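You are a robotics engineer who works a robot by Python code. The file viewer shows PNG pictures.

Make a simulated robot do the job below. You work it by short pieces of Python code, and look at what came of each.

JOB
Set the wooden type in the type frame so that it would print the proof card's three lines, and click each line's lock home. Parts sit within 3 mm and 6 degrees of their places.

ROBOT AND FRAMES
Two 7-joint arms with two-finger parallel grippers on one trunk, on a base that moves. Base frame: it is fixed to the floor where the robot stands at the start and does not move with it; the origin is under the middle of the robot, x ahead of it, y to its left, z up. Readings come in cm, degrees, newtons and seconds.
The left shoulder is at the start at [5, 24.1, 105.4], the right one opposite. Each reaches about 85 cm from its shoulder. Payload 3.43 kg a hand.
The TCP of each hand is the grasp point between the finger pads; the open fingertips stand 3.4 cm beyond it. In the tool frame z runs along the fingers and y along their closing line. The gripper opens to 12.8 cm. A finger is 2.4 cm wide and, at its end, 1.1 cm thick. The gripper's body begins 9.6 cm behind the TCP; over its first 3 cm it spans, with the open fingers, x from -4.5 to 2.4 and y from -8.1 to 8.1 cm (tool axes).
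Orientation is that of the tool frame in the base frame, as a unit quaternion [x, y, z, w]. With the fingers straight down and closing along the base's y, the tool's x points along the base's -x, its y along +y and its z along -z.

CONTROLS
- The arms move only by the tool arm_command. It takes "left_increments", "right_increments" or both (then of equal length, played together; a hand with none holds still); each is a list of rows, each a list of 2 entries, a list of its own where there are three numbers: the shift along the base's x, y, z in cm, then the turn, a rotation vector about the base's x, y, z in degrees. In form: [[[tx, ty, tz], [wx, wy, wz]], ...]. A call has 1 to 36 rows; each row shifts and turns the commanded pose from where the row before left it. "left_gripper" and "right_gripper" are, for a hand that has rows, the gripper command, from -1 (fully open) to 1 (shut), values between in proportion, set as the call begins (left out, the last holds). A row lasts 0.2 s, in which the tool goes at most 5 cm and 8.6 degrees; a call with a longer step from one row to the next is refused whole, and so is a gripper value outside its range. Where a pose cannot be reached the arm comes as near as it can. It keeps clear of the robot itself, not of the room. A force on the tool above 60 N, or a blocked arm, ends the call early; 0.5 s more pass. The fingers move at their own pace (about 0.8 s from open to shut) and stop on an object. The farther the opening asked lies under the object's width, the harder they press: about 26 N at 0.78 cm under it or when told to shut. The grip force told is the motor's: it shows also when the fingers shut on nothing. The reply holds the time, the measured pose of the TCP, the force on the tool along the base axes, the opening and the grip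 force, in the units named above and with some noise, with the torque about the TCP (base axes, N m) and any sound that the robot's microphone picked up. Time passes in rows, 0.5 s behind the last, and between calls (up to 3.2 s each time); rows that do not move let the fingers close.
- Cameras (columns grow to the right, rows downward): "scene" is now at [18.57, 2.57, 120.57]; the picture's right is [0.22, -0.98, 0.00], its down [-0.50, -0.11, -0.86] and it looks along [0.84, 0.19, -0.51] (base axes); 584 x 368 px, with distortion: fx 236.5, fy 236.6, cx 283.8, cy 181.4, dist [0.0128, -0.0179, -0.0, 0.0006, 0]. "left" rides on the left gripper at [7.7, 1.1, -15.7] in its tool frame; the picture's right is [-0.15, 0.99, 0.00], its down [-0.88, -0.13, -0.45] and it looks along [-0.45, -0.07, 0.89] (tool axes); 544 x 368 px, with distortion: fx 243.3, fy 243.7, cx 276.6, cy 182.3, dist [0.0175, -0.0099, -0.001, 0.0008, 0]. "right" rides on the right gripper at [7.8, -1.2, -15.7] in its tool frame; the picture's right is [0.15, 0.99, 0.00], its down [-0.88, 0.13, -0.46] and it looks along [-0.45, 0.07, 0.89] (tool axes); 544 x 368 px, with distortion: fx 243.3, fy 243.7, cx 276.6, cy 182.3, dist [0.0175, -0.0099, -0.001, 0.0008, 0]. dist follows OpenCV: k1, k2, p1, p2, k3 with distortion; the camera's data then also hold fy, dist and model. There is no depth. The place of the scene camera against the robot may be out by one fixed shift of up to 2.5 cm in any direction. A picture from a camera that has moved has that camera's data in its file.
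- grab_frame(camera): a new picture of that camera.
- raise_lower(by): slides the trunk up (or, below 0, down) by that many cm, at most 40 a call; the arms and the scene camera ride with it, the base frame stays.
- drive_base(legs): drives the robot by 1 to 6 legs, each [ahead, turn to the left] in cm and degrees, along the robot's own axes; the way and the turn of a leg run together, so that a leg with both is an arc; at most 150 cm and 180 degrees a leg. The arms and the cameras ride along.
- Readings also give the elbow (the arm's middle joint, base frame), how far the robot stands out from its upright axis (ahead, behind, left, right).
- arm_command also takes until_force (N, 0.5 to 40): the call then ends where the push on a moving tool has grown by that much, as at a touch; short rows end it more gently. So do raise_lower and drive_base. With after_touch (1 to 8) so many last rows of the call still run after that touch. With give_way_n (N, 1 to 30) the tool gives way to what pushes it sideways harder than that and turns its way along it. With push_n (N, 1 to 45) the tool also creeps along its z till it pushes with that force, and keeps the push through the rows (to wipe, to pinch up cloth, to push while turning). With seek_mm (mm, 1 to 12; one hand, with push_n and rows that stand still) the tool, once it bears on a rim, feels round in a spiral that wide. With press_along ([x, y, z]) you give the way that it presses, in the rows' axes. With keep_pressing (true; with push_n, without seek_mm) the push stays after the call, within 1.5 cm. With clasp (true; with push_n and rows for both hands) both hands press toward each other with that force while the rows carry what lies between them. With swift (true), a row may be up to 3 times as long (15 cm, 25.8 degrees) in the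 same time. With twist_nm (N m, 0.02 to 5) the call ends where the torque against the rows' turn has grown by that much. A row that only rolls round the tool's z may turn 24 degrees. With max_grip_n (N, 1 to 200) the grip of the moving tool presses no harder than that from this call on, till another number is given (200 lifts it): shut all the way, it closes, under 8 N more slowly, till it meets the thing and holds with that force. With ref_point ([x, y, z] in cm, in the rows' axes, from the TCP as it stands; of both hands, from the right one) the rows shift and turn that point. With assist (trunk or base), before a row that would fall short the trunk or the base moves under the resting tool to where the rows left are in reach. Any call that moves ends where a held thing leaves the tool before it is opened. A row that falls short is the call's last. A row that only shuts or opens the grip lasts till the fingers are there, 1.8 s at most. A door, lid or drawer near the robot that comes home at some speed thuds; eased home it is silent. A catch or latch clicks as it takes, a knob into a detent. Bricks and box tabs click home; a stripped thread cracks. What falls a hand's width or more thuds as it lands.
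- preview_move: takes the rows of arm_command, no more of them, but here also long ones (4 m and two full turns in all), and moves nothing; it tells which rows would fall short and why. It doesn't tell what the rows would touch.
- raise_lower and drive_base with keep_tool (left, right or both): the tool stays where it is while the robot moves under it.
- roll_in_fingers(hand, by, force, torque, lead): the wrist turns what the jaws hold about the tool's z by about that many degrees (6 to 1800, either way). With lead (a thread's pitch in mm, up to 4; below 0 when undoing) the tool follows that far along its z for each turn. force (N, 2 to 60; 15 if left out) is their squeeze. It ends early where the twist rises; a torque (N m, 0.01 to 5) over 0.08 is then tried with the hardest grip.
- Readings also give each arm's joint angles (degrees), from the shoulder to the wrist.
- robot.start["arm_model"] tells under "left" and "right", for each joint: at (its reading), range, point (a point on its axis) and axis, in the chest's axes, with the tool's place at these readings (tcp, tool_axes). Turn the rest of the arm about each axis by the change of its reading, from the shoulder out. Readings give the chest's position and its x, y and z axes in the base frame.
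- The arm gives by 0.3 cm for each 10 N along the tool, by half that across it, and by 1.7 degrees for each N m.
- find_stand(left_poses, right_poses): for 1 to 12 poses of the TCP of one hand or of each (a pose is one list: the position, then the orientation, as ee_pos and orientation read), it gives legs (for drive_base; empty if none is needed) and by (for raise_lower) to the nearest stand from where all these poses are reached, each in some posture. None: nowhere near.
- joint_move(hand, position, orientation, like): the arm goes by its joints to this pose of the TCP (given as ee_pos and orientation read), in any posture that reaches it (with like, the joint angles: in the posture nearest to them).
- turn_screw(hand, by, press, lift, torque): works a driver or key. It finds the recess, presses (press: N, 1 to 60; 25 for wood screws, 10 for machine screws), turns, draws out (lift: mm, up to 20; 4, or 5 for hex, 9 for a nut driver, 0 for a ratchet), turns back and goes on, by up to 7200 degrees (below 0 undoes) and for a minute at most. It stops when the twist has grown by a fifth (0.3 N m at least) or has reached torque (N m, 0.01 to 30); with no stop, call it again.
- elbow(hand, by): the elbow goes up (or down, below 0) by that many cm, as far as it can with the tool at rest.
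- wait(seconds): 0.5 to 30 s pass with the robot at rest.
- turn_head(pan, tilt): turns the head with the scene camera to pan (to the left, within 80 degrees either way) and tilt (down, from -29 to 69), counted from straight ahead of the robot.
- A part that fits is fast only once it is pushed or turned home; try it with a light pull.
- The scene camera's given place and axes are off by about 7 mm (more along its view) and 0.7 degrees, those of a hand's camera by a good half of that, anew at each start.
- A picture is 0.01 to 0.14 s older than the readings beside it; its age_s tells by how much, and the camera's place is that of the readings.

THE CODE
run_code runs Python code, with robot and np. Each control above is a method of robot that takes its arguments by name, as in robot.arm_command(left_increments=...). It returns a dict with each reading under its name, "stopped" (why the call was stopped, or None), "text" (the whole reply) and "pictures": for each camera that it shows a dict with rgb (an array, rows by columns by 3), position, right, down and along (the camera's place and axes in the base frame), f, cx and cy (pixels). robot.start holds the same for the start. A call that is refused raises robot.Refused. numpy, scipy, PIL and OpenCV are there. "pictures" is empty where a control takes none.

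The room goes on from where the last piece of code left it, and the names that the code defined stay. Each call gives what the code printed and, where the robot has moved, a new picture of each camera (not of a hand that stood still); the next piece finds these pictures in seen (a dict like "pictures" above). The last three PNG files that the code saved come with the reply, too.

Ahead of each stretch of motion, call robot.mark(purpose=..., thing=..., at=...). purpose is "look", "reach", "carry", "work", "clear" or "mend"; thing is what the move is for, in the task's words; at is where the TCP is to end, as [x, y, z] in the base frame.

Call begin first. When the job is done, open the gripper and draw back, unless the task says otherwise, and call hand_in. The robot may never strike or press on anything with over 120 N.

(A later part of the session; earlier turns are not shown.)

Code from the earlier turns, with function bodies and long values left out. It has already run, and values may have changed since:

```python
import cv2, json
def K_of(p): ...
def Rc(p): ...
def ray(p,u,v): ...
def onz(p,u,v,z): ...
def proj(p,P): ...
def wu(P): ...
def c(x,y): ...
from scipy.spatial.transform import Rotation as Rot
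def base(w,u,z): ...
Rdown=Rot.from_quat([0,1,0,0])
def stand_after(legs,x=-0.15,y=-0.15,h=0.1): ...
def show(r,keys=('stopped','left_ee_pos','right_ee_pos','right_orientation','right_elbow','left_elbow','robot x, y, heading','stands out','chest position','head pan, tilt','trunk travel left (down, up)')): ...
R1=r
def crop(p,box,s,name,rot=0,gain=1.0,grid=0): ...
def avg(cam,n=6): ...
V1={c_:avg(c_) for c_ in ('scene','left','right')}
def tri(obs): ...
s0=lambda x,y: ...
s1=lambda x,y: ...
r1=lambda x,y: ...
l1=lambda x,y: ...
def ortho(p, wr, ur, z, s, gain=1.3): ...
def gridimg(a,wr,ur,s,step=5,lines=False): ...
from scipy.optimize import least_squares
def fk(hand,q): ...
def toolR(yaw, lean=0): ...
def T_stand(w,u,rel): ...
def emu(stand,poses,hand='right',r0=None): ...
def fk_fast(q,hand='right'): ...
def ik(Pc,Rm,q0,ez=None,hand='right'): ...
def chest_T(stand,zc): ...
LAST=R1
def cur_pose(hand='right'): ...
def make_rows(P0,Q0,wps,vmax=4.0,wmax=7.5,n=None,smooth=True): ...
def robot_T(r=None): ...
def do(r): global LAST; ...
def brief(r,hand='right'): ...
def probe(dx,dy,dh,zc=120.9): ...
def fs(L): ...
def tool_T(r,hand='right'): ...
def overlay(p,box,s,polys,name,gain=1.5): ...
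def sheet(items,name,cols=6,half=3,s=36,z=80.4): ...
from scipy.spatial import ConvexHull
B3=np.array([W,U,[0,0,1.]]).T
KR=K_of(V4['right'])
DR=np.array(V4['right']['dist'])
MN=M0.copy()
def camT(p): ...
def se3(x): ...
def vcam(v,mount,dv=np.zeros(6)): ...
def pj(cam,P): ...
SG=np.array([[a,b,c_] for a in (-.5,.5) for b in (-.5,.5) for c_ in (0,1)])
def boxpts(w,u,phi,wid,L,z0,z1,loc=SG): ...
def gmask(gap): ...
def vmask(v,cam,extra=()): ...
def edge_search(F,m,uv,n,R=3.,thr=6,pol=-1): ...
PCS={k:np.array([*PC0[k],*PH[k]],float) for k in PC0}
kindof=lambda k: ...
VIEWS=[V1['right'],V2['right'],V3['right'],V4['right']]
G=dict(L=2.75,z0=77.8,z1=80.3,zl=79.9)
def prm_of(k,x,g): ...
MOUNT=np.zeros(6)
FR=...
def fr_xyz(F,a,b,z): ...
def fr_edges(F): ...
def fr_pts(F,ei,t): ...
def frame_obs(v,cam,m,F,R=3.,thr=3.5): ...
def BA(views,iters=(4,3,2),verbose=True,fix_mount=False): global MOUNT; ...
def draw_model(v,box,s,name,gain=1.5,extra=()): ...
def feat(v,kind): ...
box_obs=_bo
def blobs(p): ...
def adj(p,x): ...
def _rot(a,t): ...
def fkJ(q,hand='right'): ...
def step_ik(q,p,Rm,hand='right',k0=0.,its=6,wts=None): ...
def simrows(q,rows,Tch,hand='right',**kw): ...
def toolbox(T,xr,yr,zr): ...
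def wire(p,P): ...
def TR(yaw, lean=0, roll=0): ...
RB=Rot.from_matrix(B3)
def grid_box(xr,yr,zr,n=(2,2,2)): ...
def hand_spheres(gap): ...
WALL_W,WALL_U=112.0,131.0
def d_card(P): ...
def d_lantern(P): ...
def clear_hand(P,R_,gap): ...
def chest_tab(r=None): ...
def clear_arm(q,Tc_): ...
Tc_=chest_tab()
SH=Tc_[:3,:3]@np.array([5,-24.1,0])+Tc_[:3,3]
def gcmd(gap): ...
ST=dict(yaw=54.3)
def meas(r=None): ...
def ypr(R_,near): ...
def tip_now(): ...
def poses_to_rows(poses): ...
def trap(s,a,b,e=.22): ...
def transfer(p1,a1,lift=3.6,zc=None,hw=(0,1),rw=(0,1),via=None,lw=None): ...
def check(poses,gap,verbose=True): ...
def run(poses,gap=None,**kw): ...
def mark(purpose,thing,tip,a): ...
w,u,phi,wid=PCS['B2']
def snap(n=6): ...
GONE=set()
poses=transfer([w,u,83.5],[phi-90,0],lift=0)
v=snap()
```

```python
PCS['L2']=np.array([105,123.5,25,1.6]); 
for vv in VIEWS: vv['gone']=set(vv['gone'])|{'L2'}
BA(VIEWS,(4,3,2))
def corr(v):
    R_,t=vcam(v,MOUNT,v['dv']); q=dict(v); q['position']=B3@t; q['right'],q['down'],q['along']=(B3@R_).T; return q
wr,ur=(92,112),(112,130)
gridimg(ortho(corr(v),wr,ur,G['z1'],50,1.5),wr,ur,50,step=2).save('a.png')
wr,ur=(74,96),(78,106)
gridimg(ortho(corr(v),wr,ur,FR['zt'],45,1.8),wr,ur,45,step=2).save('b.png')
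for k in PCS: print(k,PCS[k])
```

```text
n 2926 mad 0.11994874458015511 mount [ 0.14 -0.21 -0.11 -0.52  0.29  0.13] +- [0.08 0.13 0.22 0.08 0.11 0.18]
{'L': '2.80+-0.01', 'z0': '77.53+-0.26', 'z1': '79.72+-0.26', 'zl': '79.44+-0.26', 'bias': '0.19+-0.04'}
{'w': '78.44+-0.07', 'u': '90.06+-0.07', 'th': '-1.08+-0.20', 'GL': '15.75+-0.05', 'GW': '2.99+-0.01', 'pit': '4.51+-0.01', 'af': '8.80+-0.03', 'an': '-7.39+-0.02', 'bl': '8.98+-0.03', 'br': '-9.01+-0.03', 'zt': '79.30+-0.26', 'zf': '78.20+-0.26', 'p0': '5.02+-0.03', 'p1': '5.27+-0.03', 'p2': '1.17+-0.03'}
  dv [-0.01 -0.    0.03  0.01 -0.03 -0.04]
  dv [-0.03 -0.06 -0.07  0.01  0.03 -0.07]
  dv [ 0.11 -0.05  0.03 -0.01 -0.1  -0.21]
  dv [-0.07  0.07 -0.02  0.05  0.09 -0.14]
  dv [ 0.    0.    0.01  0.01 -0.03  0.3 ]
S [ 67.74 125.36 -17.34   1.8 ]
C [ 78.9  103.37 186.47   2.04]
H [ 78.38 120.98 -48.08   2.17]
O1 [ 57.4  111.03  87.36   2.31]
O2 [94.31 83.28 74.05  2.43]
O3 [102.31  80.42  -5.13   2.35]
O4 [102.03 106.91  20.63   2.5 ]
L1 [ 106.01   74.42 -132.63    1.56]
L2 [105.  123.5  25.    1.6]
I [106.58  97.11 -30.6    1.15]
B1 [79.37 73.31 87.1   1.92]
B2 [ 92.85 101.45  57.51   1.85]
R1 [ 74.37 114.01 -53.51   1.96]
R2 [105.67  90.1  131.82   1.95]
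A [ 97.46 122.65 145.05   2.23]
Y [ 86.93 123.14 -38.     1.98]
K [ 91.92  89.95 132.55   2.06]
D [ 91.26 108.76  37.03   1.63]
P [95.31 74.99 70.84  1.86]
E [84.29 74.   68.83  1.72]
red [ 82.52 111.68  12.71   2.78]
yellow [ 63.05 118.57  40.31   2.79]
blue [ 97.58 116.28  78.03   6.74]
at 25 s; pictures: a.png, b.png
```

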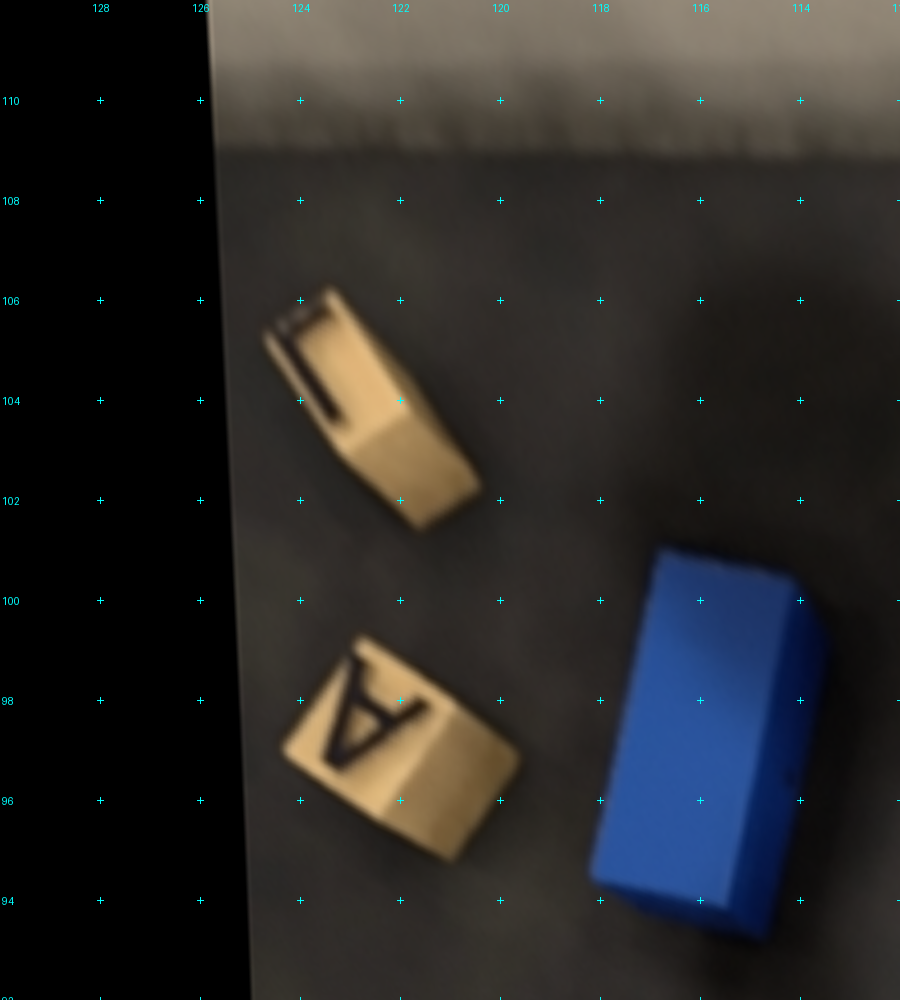

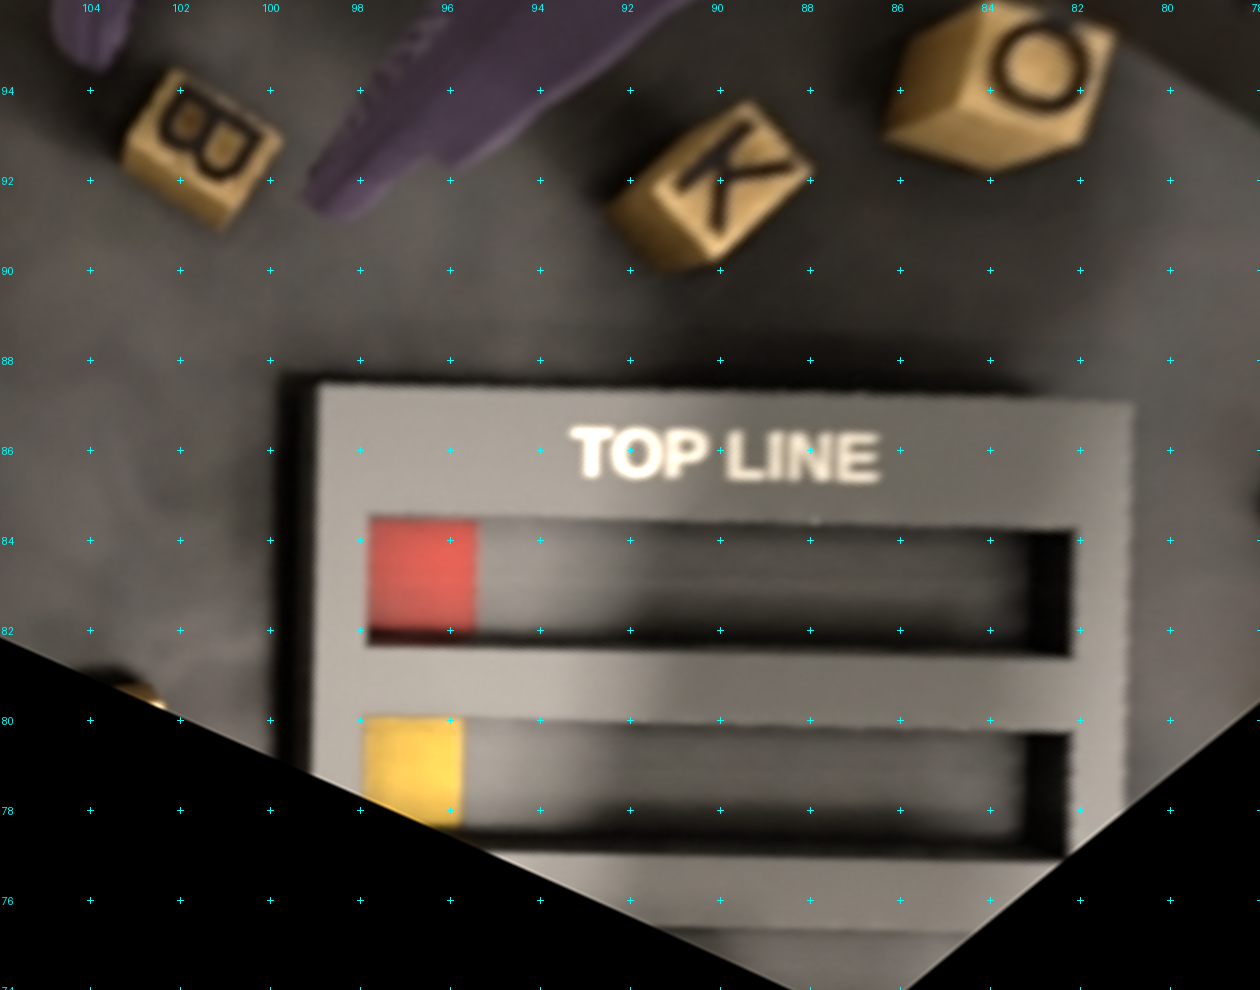

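```python
PCS['L2']=np.array([104.6,123.3,213,1.56]); VIEWS[-1]['gone']-={'L2'}
PCS['D']=np.array([91.3,108.5,37,2.1])
for vv in VIEWS: vv['sig']=vv['sig'].copy(); vv['sig'][5]=0.25
BA(VIEWS,(3,2,2))
np.set_printoptions(precision=4)
fs_=[robot.grab_frame(camera='right')['pictures']['right'] for _ in range(4)]
for f in fs_: print(f['position'],f['right'],f['along'],f['age_s'])
print(np.abs(fs_[0]['rgb'].astype(float)-fs_[1]['rgb']).mean())
print(LAST['right_ee_pos'],LAST['right_orientation'],list(LAST['pictures']))
for r_,p_ in ((robot.start,robot.start['pictures']['right']),(R1,V1['right']),(LAST,fs_[0])):
    M=np.linalg.inv(tool_T(r_))@camT(p_); print(M[:3,3],Rot.from_matrix(MN[:3,:3].T@M[:3,:3]).as_rotvec(degrees=True))
if LAST['pictures']:
    M=np.linalg.inv(tool_T(LAST))@camT(LAST['pictures']['right']); print(M[:3,3],Rot.from_matrix(MN[:3,:3].T@M[:3,:3]).as_rotvec(degrees=True))
print(MN[:3,3]); np.set_printoptions(precision=2); print(PCS['B2'],PCS['L2'])
```

```text
n 3031 mad 0.11387974178111337 mount [ 0.11 -0.22 -0.11 -0.51  0.32  0.14] +- [0.08 0.13 0.22 0.08 0.11 0.18]
{'L': '2.80+-0.01', 'z0': '77.50+-0.26', 'z1': '79.69+-0.26', 'zl': '79.41+-0.26', 'bias': '0.20+-0.04'}
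{'w': '78.44+-0.07', 'u': '90.04+-0.07', 'th': '-1.00+-0.21', 'GL': '15.75+-0.05', 'GW': '2.99+-0.01', 'pit': '4.51+-0.01', 'af': '8.80+-0.03', 'an': '-7.39+-0.02', 'bl': '8.98+-0.03', 'br': '-9.01+-0.03', 'zt': '79.29+-0.26', 'zf': '78.19+-0.26', 'p0': '5.02+-0.03', 'p1': '5.27+-0.03', 'p2': '1.17+-0.03'}
  dv [ 0.    0.01  0.02  0.01 -0.04 -0.05]
  dv [-0.03 -0.06 -0.07  0.    0.03 -0.05]
  dv [ 0.1  -0.05  0.05 -0.01 -0.08 -0.18]
  dv [-0.07  0.07 -0.02  0.06  0.08 -0.11]
  dv [-0.    0.    0.01  0.01 -0.02  0.42]
[135.16   5.21 102.53] [ 0.9546  0.2978 -0.0063] [ 0.129  -0.4323 -0.8924] 0.12
[135.16   5.21 102.53] [ 0.9546  0.2978 -0.0063] [ 0.129  -0.4323 -0.8924] 0.12
[135.16   5.21 102.53] [ 0.9546  0.2978 -0.0063] [ 0.129  -0.4323 -0.8924] 0.12
[135.16   5.21 102.53] [ 0.9546  0.2978 -0.0063] [ 0.129  -0.4323 -0.8924] 0.12
2.311639159739983
[137.38, -2.28, 86.83] [0.65, 0.76, -0.002, -0.004] []
[  7.82  -1.19 -15.76] [-0.1604  0.1299  0.0128]
[  7.708   -0.8932 -15.6554] [-0.2718  0.1026  0.0728]
[  7.7982  -1.1608 -15.6639] [-0.1412  0.2334  0.0451]
[  7.7239  -1.1517 -15.6784]
[ 92.85 101.45  57.48   1.86] [104.56 123.4  214.36   1.65]
at 25 s; pictures: none, as the robot has not moved
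```

```python
MN=MN@se3([0,0,0,-.11,.13,.03]); MN[:3,3]=[7.79,-1.17,-15.69]; camtool=(MN[:3,:3],MN[:3,3])
def line_to(p1,a1,step=2.0,nmin=2,ease=True):
    p0,a0=tip_now(); p1=np.array(p1,float); a1=np.array(list(a1)+[0]*(3-len(a1)),float)
    N=max(nmin,int(np.ceil(np.linalg.norm(p1-p0)/step*(1.35 if ease else 1)))); s=np.arange(1,N+1)/N
    h=np.sin(s*np.pi/2) if ease else s; hx=np.clip(s*1.7,0,1)
    return [(np.r_[p0[:2]+(p1-p0)[:2]*hx[i],p0[2]+(p1-p0)[2]*h[i]],a0+(a1-a0)*hx[i]) for i in range(N)]
ZERO=[[[0.,0.,0.],[0.,0.,0.]]]
def grip(gap,**kw):
    r=do(robot.arm_command(right_increments=ZERO,right_gripper=gcmd(gap),**kw)); t,a=tip_now()
    print('grip: stop',r['stopped'],'tip',t,a,'gap',r['right_finger_gap'],'gf',r['right_grasp_force'],'F',wu(r['right_force']))
    for k in r:
        if k not in R1 and 'joints allow' not in k and k!='stops so far': print('   ',k,':',r[k])
    return r
w,u,phi,wid=PCS['B2']
run(line_to([w,u,G['z1']-.85],[phi-90,0]))
va=snap()
grip(2.0)
vb=snap()
draw_model(va,(200,110,350,230),6,'a.png',2); draw_model(vb,(200,110,350,230),6,'b.png',2)
```

```text
stop: None | tip [ 93.47 102.44  79.96] ang [-32.58  -0.12   2.61] | elbow [ 81.43  76.43 119.22] | q [  88.   66. -112.   83.  -88.   63.  -77.] | gap 4.31 gf 3.9 | F [ 6.46  5.64 18.2 ] | chest z 120.63
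grip: stop None tip [ 93.39 102.37  80.15] [-32.66   0.25   2.18] gap 2.06 gf 2.0 F [ 2.3  2.9 24.1]
    left_mean force : [0.23, 0.03, 0.2]
    right_mean force : [6.9, -0.29, 20.35]
at 27 s; pictures: scene, right, a.png, b.png
```

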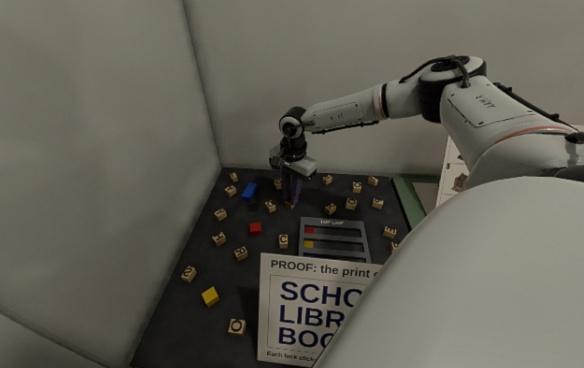

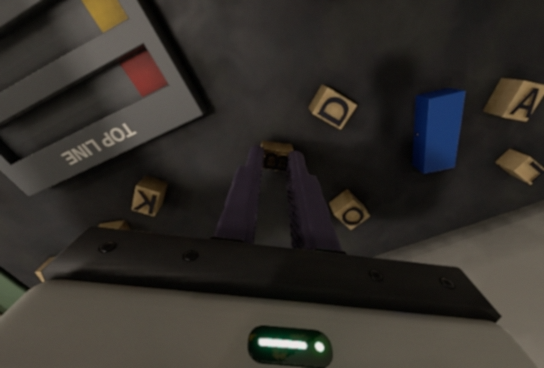

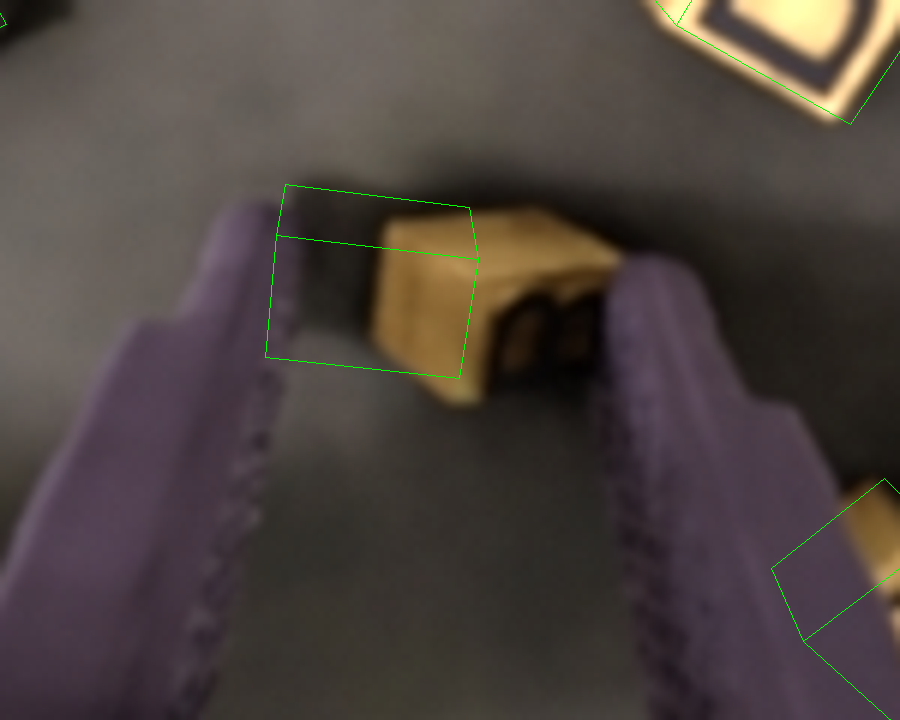

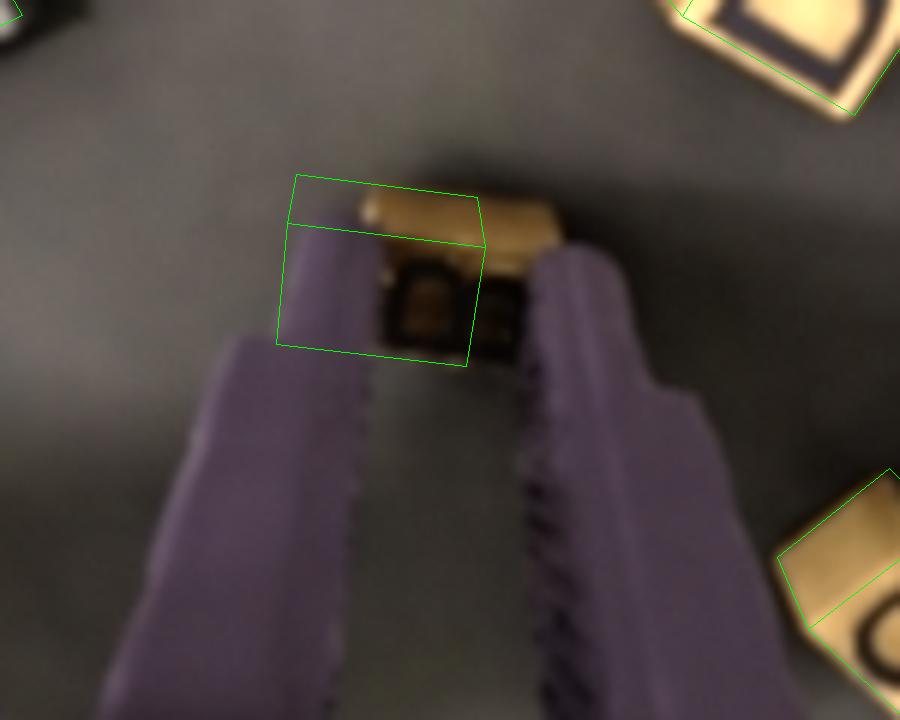

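```python
print(LAST['right_torque'])
mark('mend','type B',[92.85,101.45,82.6],[-32.5,0])
up=lambda L:[[[0.,0.,float(z)],[0.,0.,0.]] for z in L]
r=do(robot.arm_command(right_increments=up([.5,.7,.8]))); print(tip_now(),wu(r['right_force']),r['right_joint angles'])
r=do(robot.arm_command(right_increments=up([.6,.7,.4]),right_gripper=gcmd(5.6))); print(tip_now(),wu(r['right_force']),r['right_finger_gap'],r['right_joint angles'],r['chest position'])
v=snap(); draw_model(v,(200,90,370,210),6,'a.png',2)
```

```text
[0.02, -0.41, -0.04]
(array([ 92.89, 101.5 ,  80.91]), array([-32.58,   0.19,   0.31])) [ 0.44 -0.26 -1.4 ] [88.8, 67.1, -112.1, 83.6, -88.0, 66.6, -76.9]
(array([ 93.1 , 101.55,  82.43]), array([-32.83,   0.1 ,   0.24])) [-0.27  0.9  -0.4 ] 5.55 [90.6, 68.3, -111.2, 85.0, -88.1, 69.2, -76.7] [87.39, 39.19, 120.66]
at 29 s; pictures: scene, right, a.png
```

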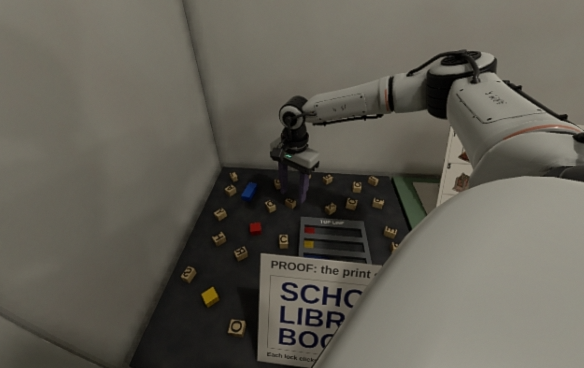

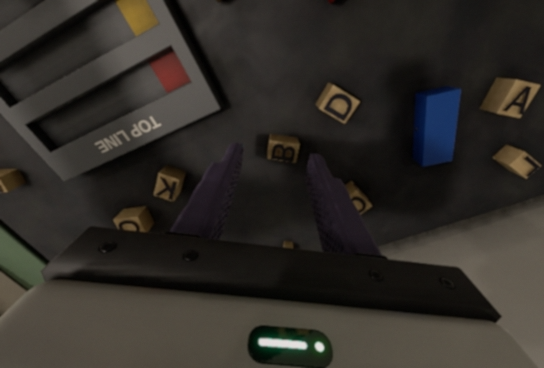

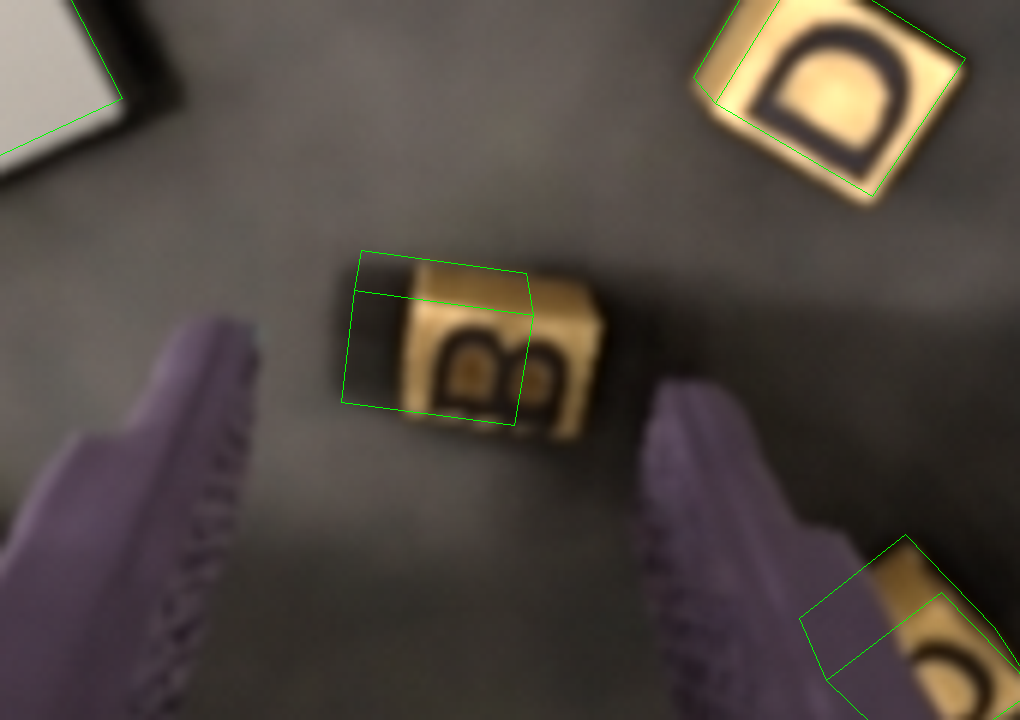

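```python
v2=snap(); np.set_printoptions(precision=3)
print(v['position'],v2['position'],v['along'],v2['along'],v['age_s'],v2['age_s'], np.abs(v['rgb']-v2['rgb']).mean(), robot.grab_frame(camera='right')['taken'])
np.set_printoptions(precision=2)
def fit_view(v,skip=(),R_list=(4,3,2),sig=(.3,.3,.3,.4,.4,.4),use_frame=True):
    v['dv']=np.zeros(6)
    for R_ in R_list:
        cam=vcam(v,MOUNT,v['dv']); m=vmask(v,cam,v['extra']); ob=[]
        for k in PCS:
            if k in v['gone'] or k in skip: continue
            o=box_obs(v,cam,m,prm_of(k,PCS[k],G),kindof(k),R_)
            if o is not None: ob.append((boxpts(*prm_of(k,PCS[k],G),loc=o[0]),o[1],o[2]))
        o=frame_obs(v,cam,m,FR,R_) if use_frame else None
        if o is not None: ob.append((fr_pts(FR,o[0],o[1]),o[2],o[3]))
        if not ob: return None
        P,N,Q=[np.concatenate([o[i] for o in ob]) for i in range(3)]
        f=lambda x:np.r_[(((pj(vcam(v,MOUNT,x),P)-Q)*N).sum(1)+G['bias']),.6*x/np.array(sig)]
        s_=least_squares(f,v['dv'],loss='soft_l1',f_scale=.35); v['dv']=s_.x
    return v['dv'],len(P),round(float(np.median(np.abs(s_.fun))),2)
def fit_piece(v,k,x0=None,free=(0,1,2),R_list=(5,3,2)):
    x=np.array(PCS[k] if x0 is None else x0,float); cam=vcam(v,MOUNT,v['dv']); m=vmask(v,cam,v['extra']); free=list(free)
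    for R_ in R_list:
        o=box_obs(v,cam,m,prm_of(k,x,G),kindof(k),R_)
        if o is None: return None,None
        def f(y):
            xx=x.copy(); xx[free]=y; return ((pj(cam,boxpts(*prm_of(k,xx,G),loc=o[0]))-o[2])*o[1]).sum(1)+G['bias']
        s_=least_squares(f,x[free],loss='soft_l1',f_scale=.4); x[free]=s_.x
    return x,(len(s_.fun),round(float(np.median(np.abs(s_.fun))),2))
print(fit_view(v2,skip=('B2',)))
x,e=fit_piece(v2,'B2',PCS['B2']+[.55,.85,0,0],free=(0,1,2,3)); print(x,e)
cam=vcam(v2,MOUNT,v2['dv']); uv=pj(cam,boxpts(*prm_of('B2',x,G)))
draw_model(v2,(200,90,370,210),6,'a.png',2,extra=[uv[ConvexHull(uv).vertices],uv[[1,3,7,5]]])
```

```text
[135.22   5.11 101.54] [135.22   5.11 101.54] [ 0.142 -0.436 -0.889] [ 0.142 -0.436 -0.889] 0.114 0.114 0.45013564755612395 
(array([-0.04,  0.14, -0.04, -0.07,  0.21, -0.22]), 727, 0.1)
[ 93.32 102.33  57.66   1.85] (58, 0.23)
at 29 s; pictures: a.png
```

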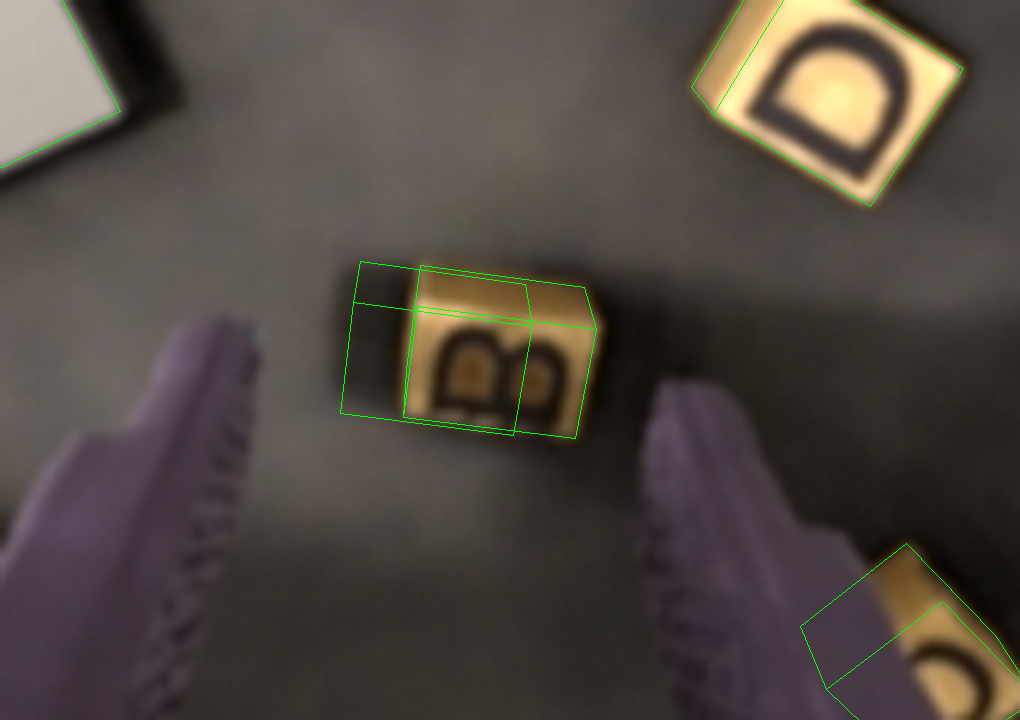

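```python
PCS['B2']=np.array([93.32,102.33,57.66,1.87])
for vv in VIEWS: vv['gone']=set(vv['gone'])|{'B2'}
VIEWS.append(v2); v2['sig']=np.array([.08,.08,.08,.2,.2,.25])
for vv in VIEWS[4:]: vv['sig']=np.array([.08,.08,.08,.2,.2,.25])
ZO=0.3
VIS=None
def vis_pose(v):
    R_,t=vcam(v,MOUNT,v['dv']); T=np.eye(4); T[:3,:3]=R_; T[:3,3]=t; T=T@np.linalg.inv(MN@se3(MOUNT)); return T[:3,3].copy(),Rot.from_matrix(T[:3,:3])
_meas=meas
def meas(r=None):
    if r is None and VIS is not None and VIS[0] is LAST: return VIS[1]
    return _meas(r)
def use_vis(v):
    global VIS
    VIS=None; t0,a0=tip_now(); VIS=(LAST,vis_pose(v)); t1,a1=tip_now(); print('tip read',t0,a0,'seen',t1,a1)
use_vis(v2)
def descend(p1,a1,step=.5,lat_rows=None):
    p0,a0=tip_now(); p1=np.array(p1,float); a1=np.array(list(a1)+[0]*(3-len(a1)),float)
    N=int(np.ceil(np.linalg.norm(p1-p0)/step))+1; vv=np.ones(N); vv[0]=vv[-1]=.5; h=np.cumsum(vv)/vv.sum()
    hx=np.clip(h/.55,0,1) if lat_rows is None else np.clip(np.arange(1,N+1)/lat_rows,0,1)
    return [(np.r_[p0[:2]+(p1-p0)[:2]*hx[i],p0[2]+(p1-p0)[2]*h[i]],a0+(a1-a0)*hx[i]) for i in range(N)]
w,u,phi,wid=PCS['B2']
mark('reach','type B',[w,u,G['z1']+ZO-.85],[phi-90,0])
r=run(descend([w,u,G['z1']+ZO-.85],[phi-90,0]),until_force=4)
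va=snap(); print(fit_view(va,skip=('B2',))); use_vis(va); print(fit_piece(va,'B2'))
draw_model(va,(200,110,350,230),6,'a.png',2)
```

```text
tip read [ 93.1  101.55  82.43] [-32.83   0.1    0.24] seen [ 92.97 101.62  82.42] [-32.78   0.06   0.24]
stop: None | tip [ 93.35 102.3   79.39] ang [-32.17   0.01   0.16] | elbow [ 82.13  77.38 119.03] | q [  86.   65. -112.   80.  -88.   65.  -78.] | gap 5.55 gf 0.1 | F [ 0.54 -0.75  0.5 ] | chest z 120.66
(array([ 0.03,  0.08,  0.16, -0.06,  0.07, -0.2 ]), 644, 0.14)
tip read [ 93.35 102.3   79.39] [-32.17   0.01   0.16] seen [ 93.34 102.46  79.3 ] [-32.25   0.1    0.19]
(array([ 93.33, 102.35,  57.92,   1.87]), (62, 0.14))
at 31 s; pictures: scene, right, a.png
```

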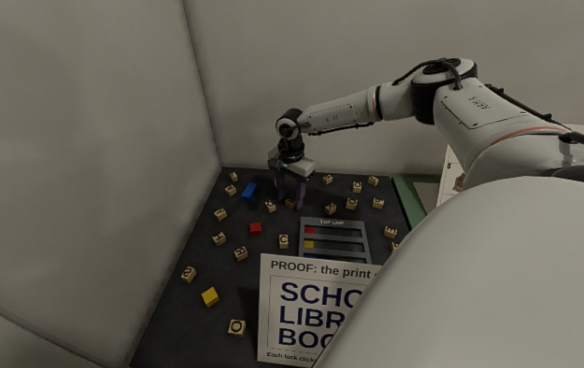

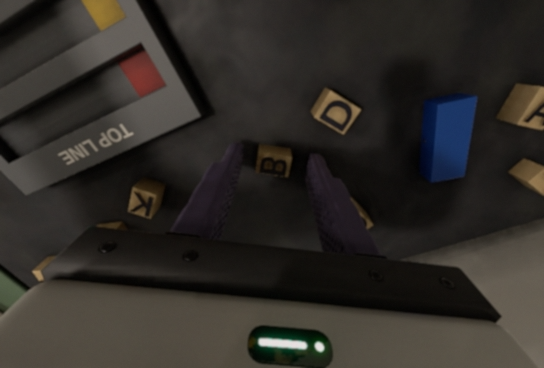

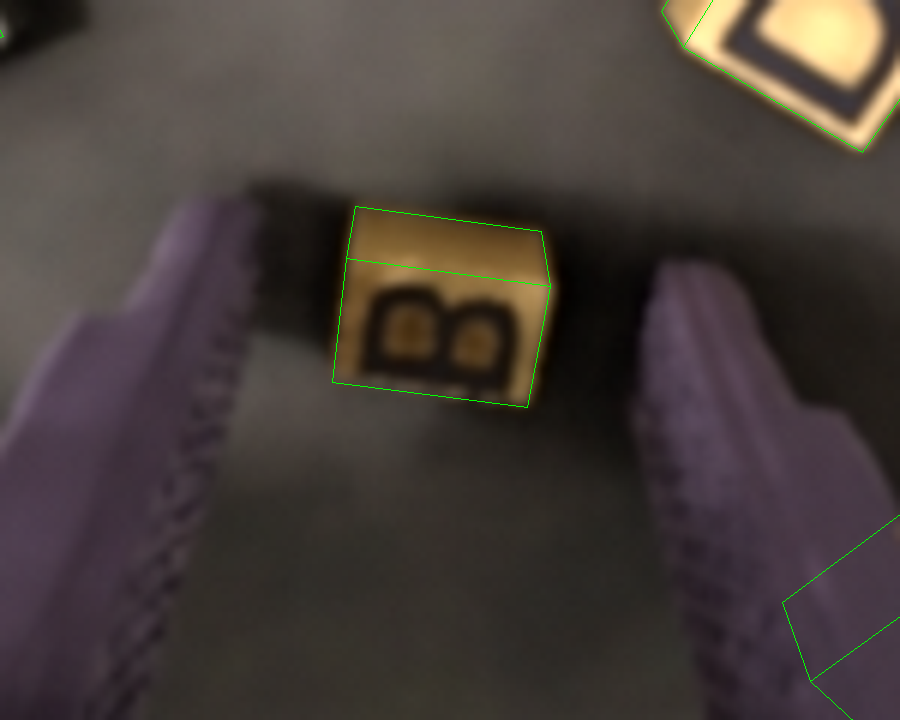

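```python
print(fit_view(vb,skip=('B2',))); P_,R_=vis_pose(vb); print('tip when resting on top',P_+3.4*R_.as_matrix()[:,2])
grip(2.0)
vg=snap(); print(fit_view(vg,skip=('B2',))); use_vis(vg)
draw_model(vg,(220,120,330,210),9,'a.png',2)
```

```text
(array([-0.07,  0.15,  0.01,  0.05, -0.05, -0.18]), 706, 0.13)
tip when resting on top [ 93.37 102.39  80.14]
grip: stop None tip [ 93.35 102.3   79.4 ] [-32.17   0.01   0.16] gap 2.73 gf 19.5 F [-0.73  0.38  0.2 ]
    left_mean force : [-0.21, 0.41, -0.11]
    right_mean force : [-0.3, 0.22, 0.05]
(array([ 0.03,  0.07,  0.05, -0.07,  0.07, -0.19]), 680, 0.14)
tip read [ 93.35 102.3   79.4 ] [-32.17   0.01   0.16] seen [ 93.32 102.45  79.21] [-32.23   0.1    0.17]
at 32 s; pictures: scene, right, a.png
```

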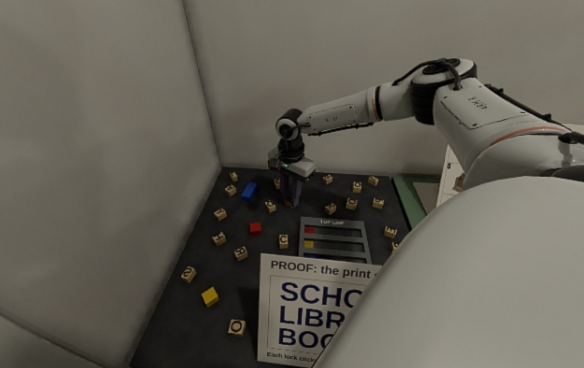

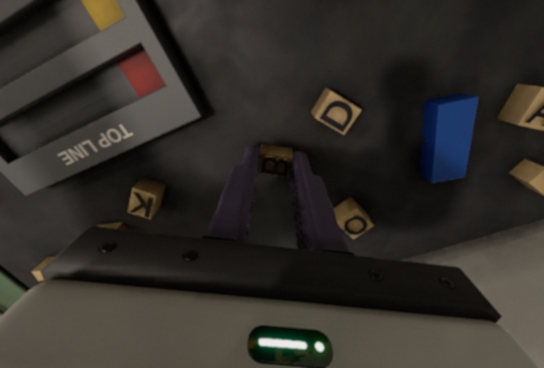

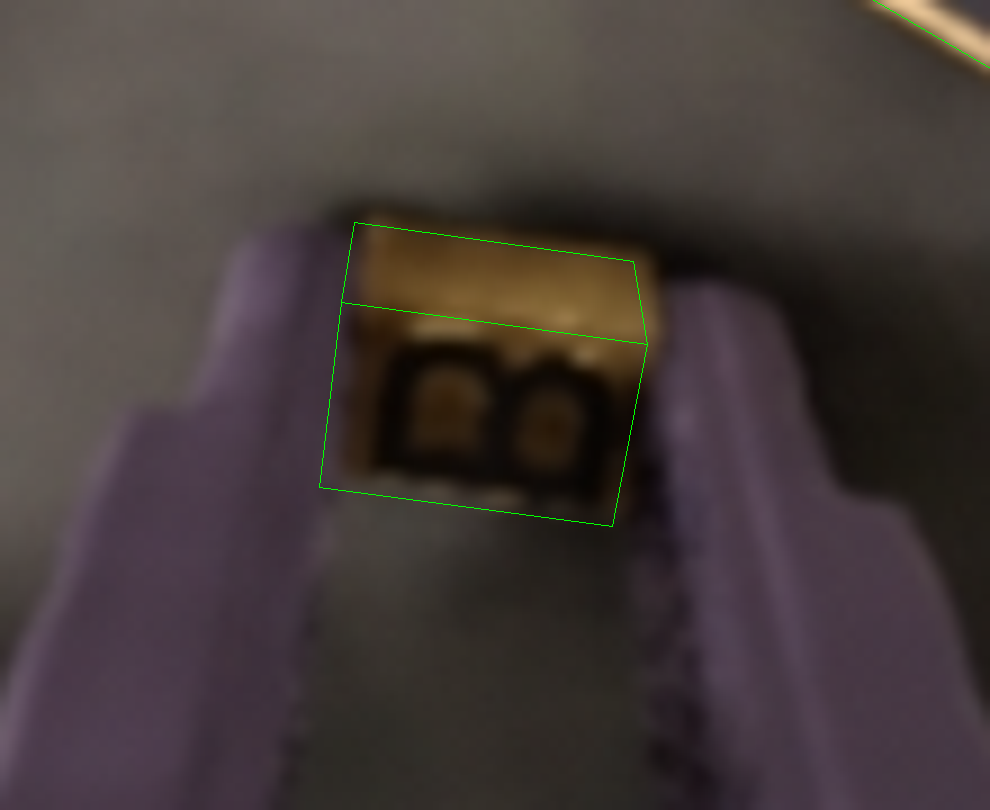

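```python
def T_of(P,R_):
    T=np.eye(4); T[:3,:3]=R_.as_matrix(); T[:3,3]=P; return T
def hold(k,v):
    """piece frame (origin bottom centre, x=letter up, z up) in the tool frame, from the place before the grip"""
    P,R_=vis_pose(v); Tt=T_of(P,R_); w,u,phi,wid=PCS[k]
    Tp=T_of([w,u,G['z0']],Rot.from_euler('z',phi,degrees=True)); H=np.linalg.inv(Tt)@Tp
    # the pads square it: its x along the tool's y
    sg=np.sign(H[1,0]); zc=H[:3,2].copy(); zc[1]=0; zc/=np.linalg.norm(zc); xc=np.array([0,sg,0.]); top=H[:3,3]+H[:3,2]*1.7
    H[:3,:3]=np.c_[xc,np.cross(zc,xc),zc]; H[:3,3]=top-zc*1.7; H[1,3]=YH; return H
YH=0.
def hand_cam(): T=MN@se3(MOUNT); return (T[:3,:3],T[:3,3])
def loc_pts(k,loc):
    h=(G['zl'] if k in('red','blue','yellow') else G['z1'])-G['z0']
    return np.c_[loc[:,0]*G['L'],loc[:,1]*PCS[k][3],loc[:,2]*h]
def fit_inhand(v,k,H,R_list=(3,2,2)):
    a=v['rgb'].astype(float); F={'red':a[...,0]-.5*a[...,2]-.5*a[...,1],'blue':a[...,2]-1.2*a[...,0]}.get(k,a[...,0]+.4*a[...,1]-1.4*a[...,2]); cam=hand_cam(); d=np.zeros(2); m=np.zeros((368,544),np.uint8)
    P=lambda loc,d:(loc_pts(k,loc)@H[:3,:3].T+H[:3,3]+np.array([d[0],d[1],0]))
    for R_ in R_list:
        uv8=pj(cam,P(SG,d)); h=ConvexHull(uv8).vertices; cen=uv8.mean(0); loc=[];ns=[]
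        for a_,b_ in zip(h,np.roll(h,-1)):
            e=uv8[b_]-uv8[a_]; l=np.linalg.norm(e)
            if l<4.5: continue
            n=np.array([e[1],-e[0]])/l; n*=np.sign(n@(uv8[a_]-cen))
            for t in np.linspace(2/l,1-2/l,max(1,int(l-3))): loc.append(SG[a_]*(1-t)+SG[b_]*t); ns.append(n)
        loc=np.array(loc); ns=np.array(ns); q,good,b=edge_search(F,m,pj(cam,P(loc,d)),ns,R_,4)
        loc,ns,q,b=loc[good],ns[good],q[good],b[good]
        f=lambda d:(((pj(cam,P(loc,d))-q)*ns).sum(1)+G['bias'])*np.minimum(1,b/15)
        s_=least_squares(f,d,loss='soft_l1',f_scale=.3); d=s_.x
    r_=((pj(cam,P(loc,d))-q)*ns).sum(1); side={}
    for nm,sel in (('L',ns[:,0]<-.7),('R',ns[:,0]>.7),('near',ns[:,1]<-.7),('far',ns[:,1]>.7)): side[nm]=(int(sel.sum()),round(float(np.median(r_[sel])),2) if sel.any() else None)
    uv=pj(cam,P(SG,d)); return d,side,[uv[ConvexHull(uv).vertices],uv[[1,3,7,5]]]
HELD=hold('B2',vg); print(HELD)
d,side,polys=fit_inhand(vg,'B2',HELD); print(d,side)
overlay(vg,(220,120,330,210),9,polys,'a.png',2.5)
def place_pose(H,a,b,zbot,lean=None):
    """tip and angles that put the held piece upright at frame coords (a,b), bottom at zbot"""
    Tp=T_of(fr_xyz(FR,a,b,zbot),Rot.from_euler('z',FR['th'],degrees=True)); Tt=Tp@np.linalg.inv(H); R_=Rot.from_matrix(Tt[:3,:3])
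    return Tt[:3,3]+3.4*Tt[:3,2],ypr(R_,-90)
LINE=[FR['pit'],0,-FR['pit']]
tip,a=place_pose(HELD,LINE[2],-FR['GL']/2+.45+PCS['B2'][3]/2,FR['zt']+1.0); print(tip,a)
poses=transfer(tip,a,zc=85,hw=(0,.85),rw=(0,.85)); check(poses,2.8)
```

```text
[[ 0.    1.   -0.   -0.06]
 [ 1.    0.    0.    0.  ]
 [ 0.   -0.   -1.    5.12]
 [ 0.    0.    0.    1.  ]]
[0.05 0.04] {'L': (22, 0.34), 'R': (14, 0.16), 'near': (28, -0.23), 'far': (0, None)}
[73.82 83.69 82.  ] [-91.    0.1   0. ]
16 rows {'wall': (13.1, 1), 'card': (3.1, 15), 'lant': (15.7, 15), 'awall': (13.3, 0), 'acard': (9.7, 15), 'alant': (4.9, 8), '-err': (-0.0, 15)} q_end [  90.  112. -119.  138. -113.   71.   -5.] elbow [ 68.87  55.95 119.68] | every row is in reach
at 32 s; pictures: scene, a.png
```

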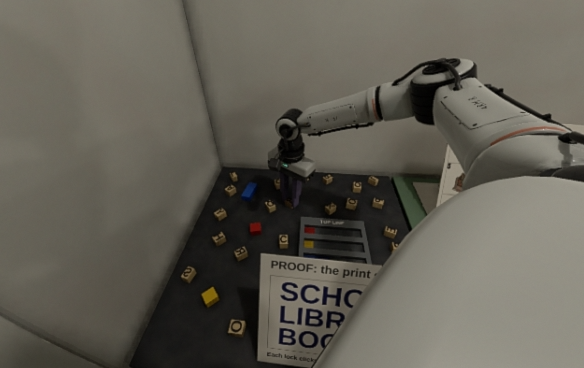

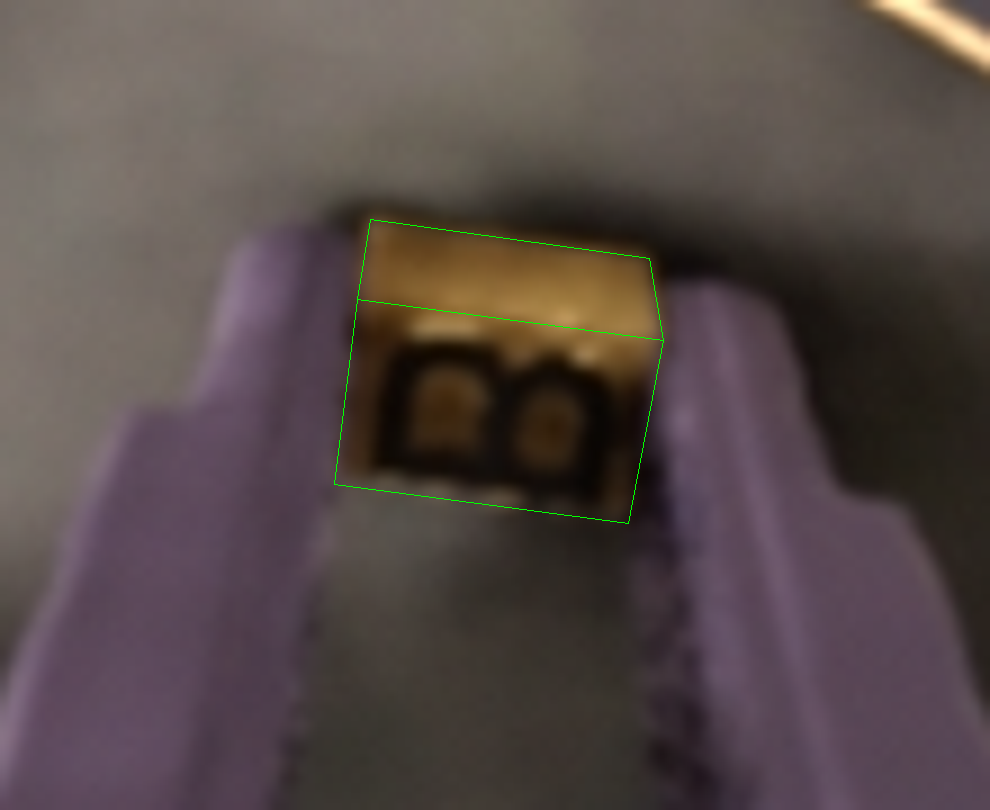

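```python
YH=0.04; HELD[1,3]=YH; GONE.add('B2')
tip,a=place_pose(HELD,LINE[2],-FR['GL']/2+.45+PCS['B2'][3]/2,FR['zt']+1.2)
poses=transfer(tip,a,zc=85,hw=(0,.85),rw=(0,.85))
mark('carry','type B',tip-[0,0,2.3],a)
run(poses)
def held_extra(k):
    P,R_=meas(); T=T_of(P,R_)@HELD; L_=loc_pts(k,SG)*[1.15,1.15,1.1]; return (L_@T[:3,:3].T+T[:3,3],)
v=snap(); v['extra']=held_extra('B2'); print(fit_view(v)); use_vis(v)
d,side,polys=fit_inhand(v,'B2',HELD); print(d,side)
draw_model(v,(130,0,420,260),4.5,'a.png',1.8,extra=polys)
```

```text
stop: None | tip [73.58 83.49 82.24] ang [-90.75   0.07  -0.15] | elbow [ 68.95  55.7  120.06] | q [  89.  112. -119.  138. -113.   70.   -6.] | gap 2.68 gf 25.9 | F [-0.42 -0.03  0.2 ] | chest z 120.96
(array([-0.11,  0.06,  0.05,  0.38,  0.03, -0.15]), 538, 0.22)
tip read [73.58 83.49 82.24] [-90.75   0.07  -0.15] seen [73.48 83.63 82.2 ] [-90.74  -0.19  -0.21]
[ 0.08 -0.02] {'L': (22, 0.53), 'R': (23, 0.11), 'near': (28, -0.18), 'far': (16, -0.88)}
at 35 s; pictures: scene, right, a.png
```

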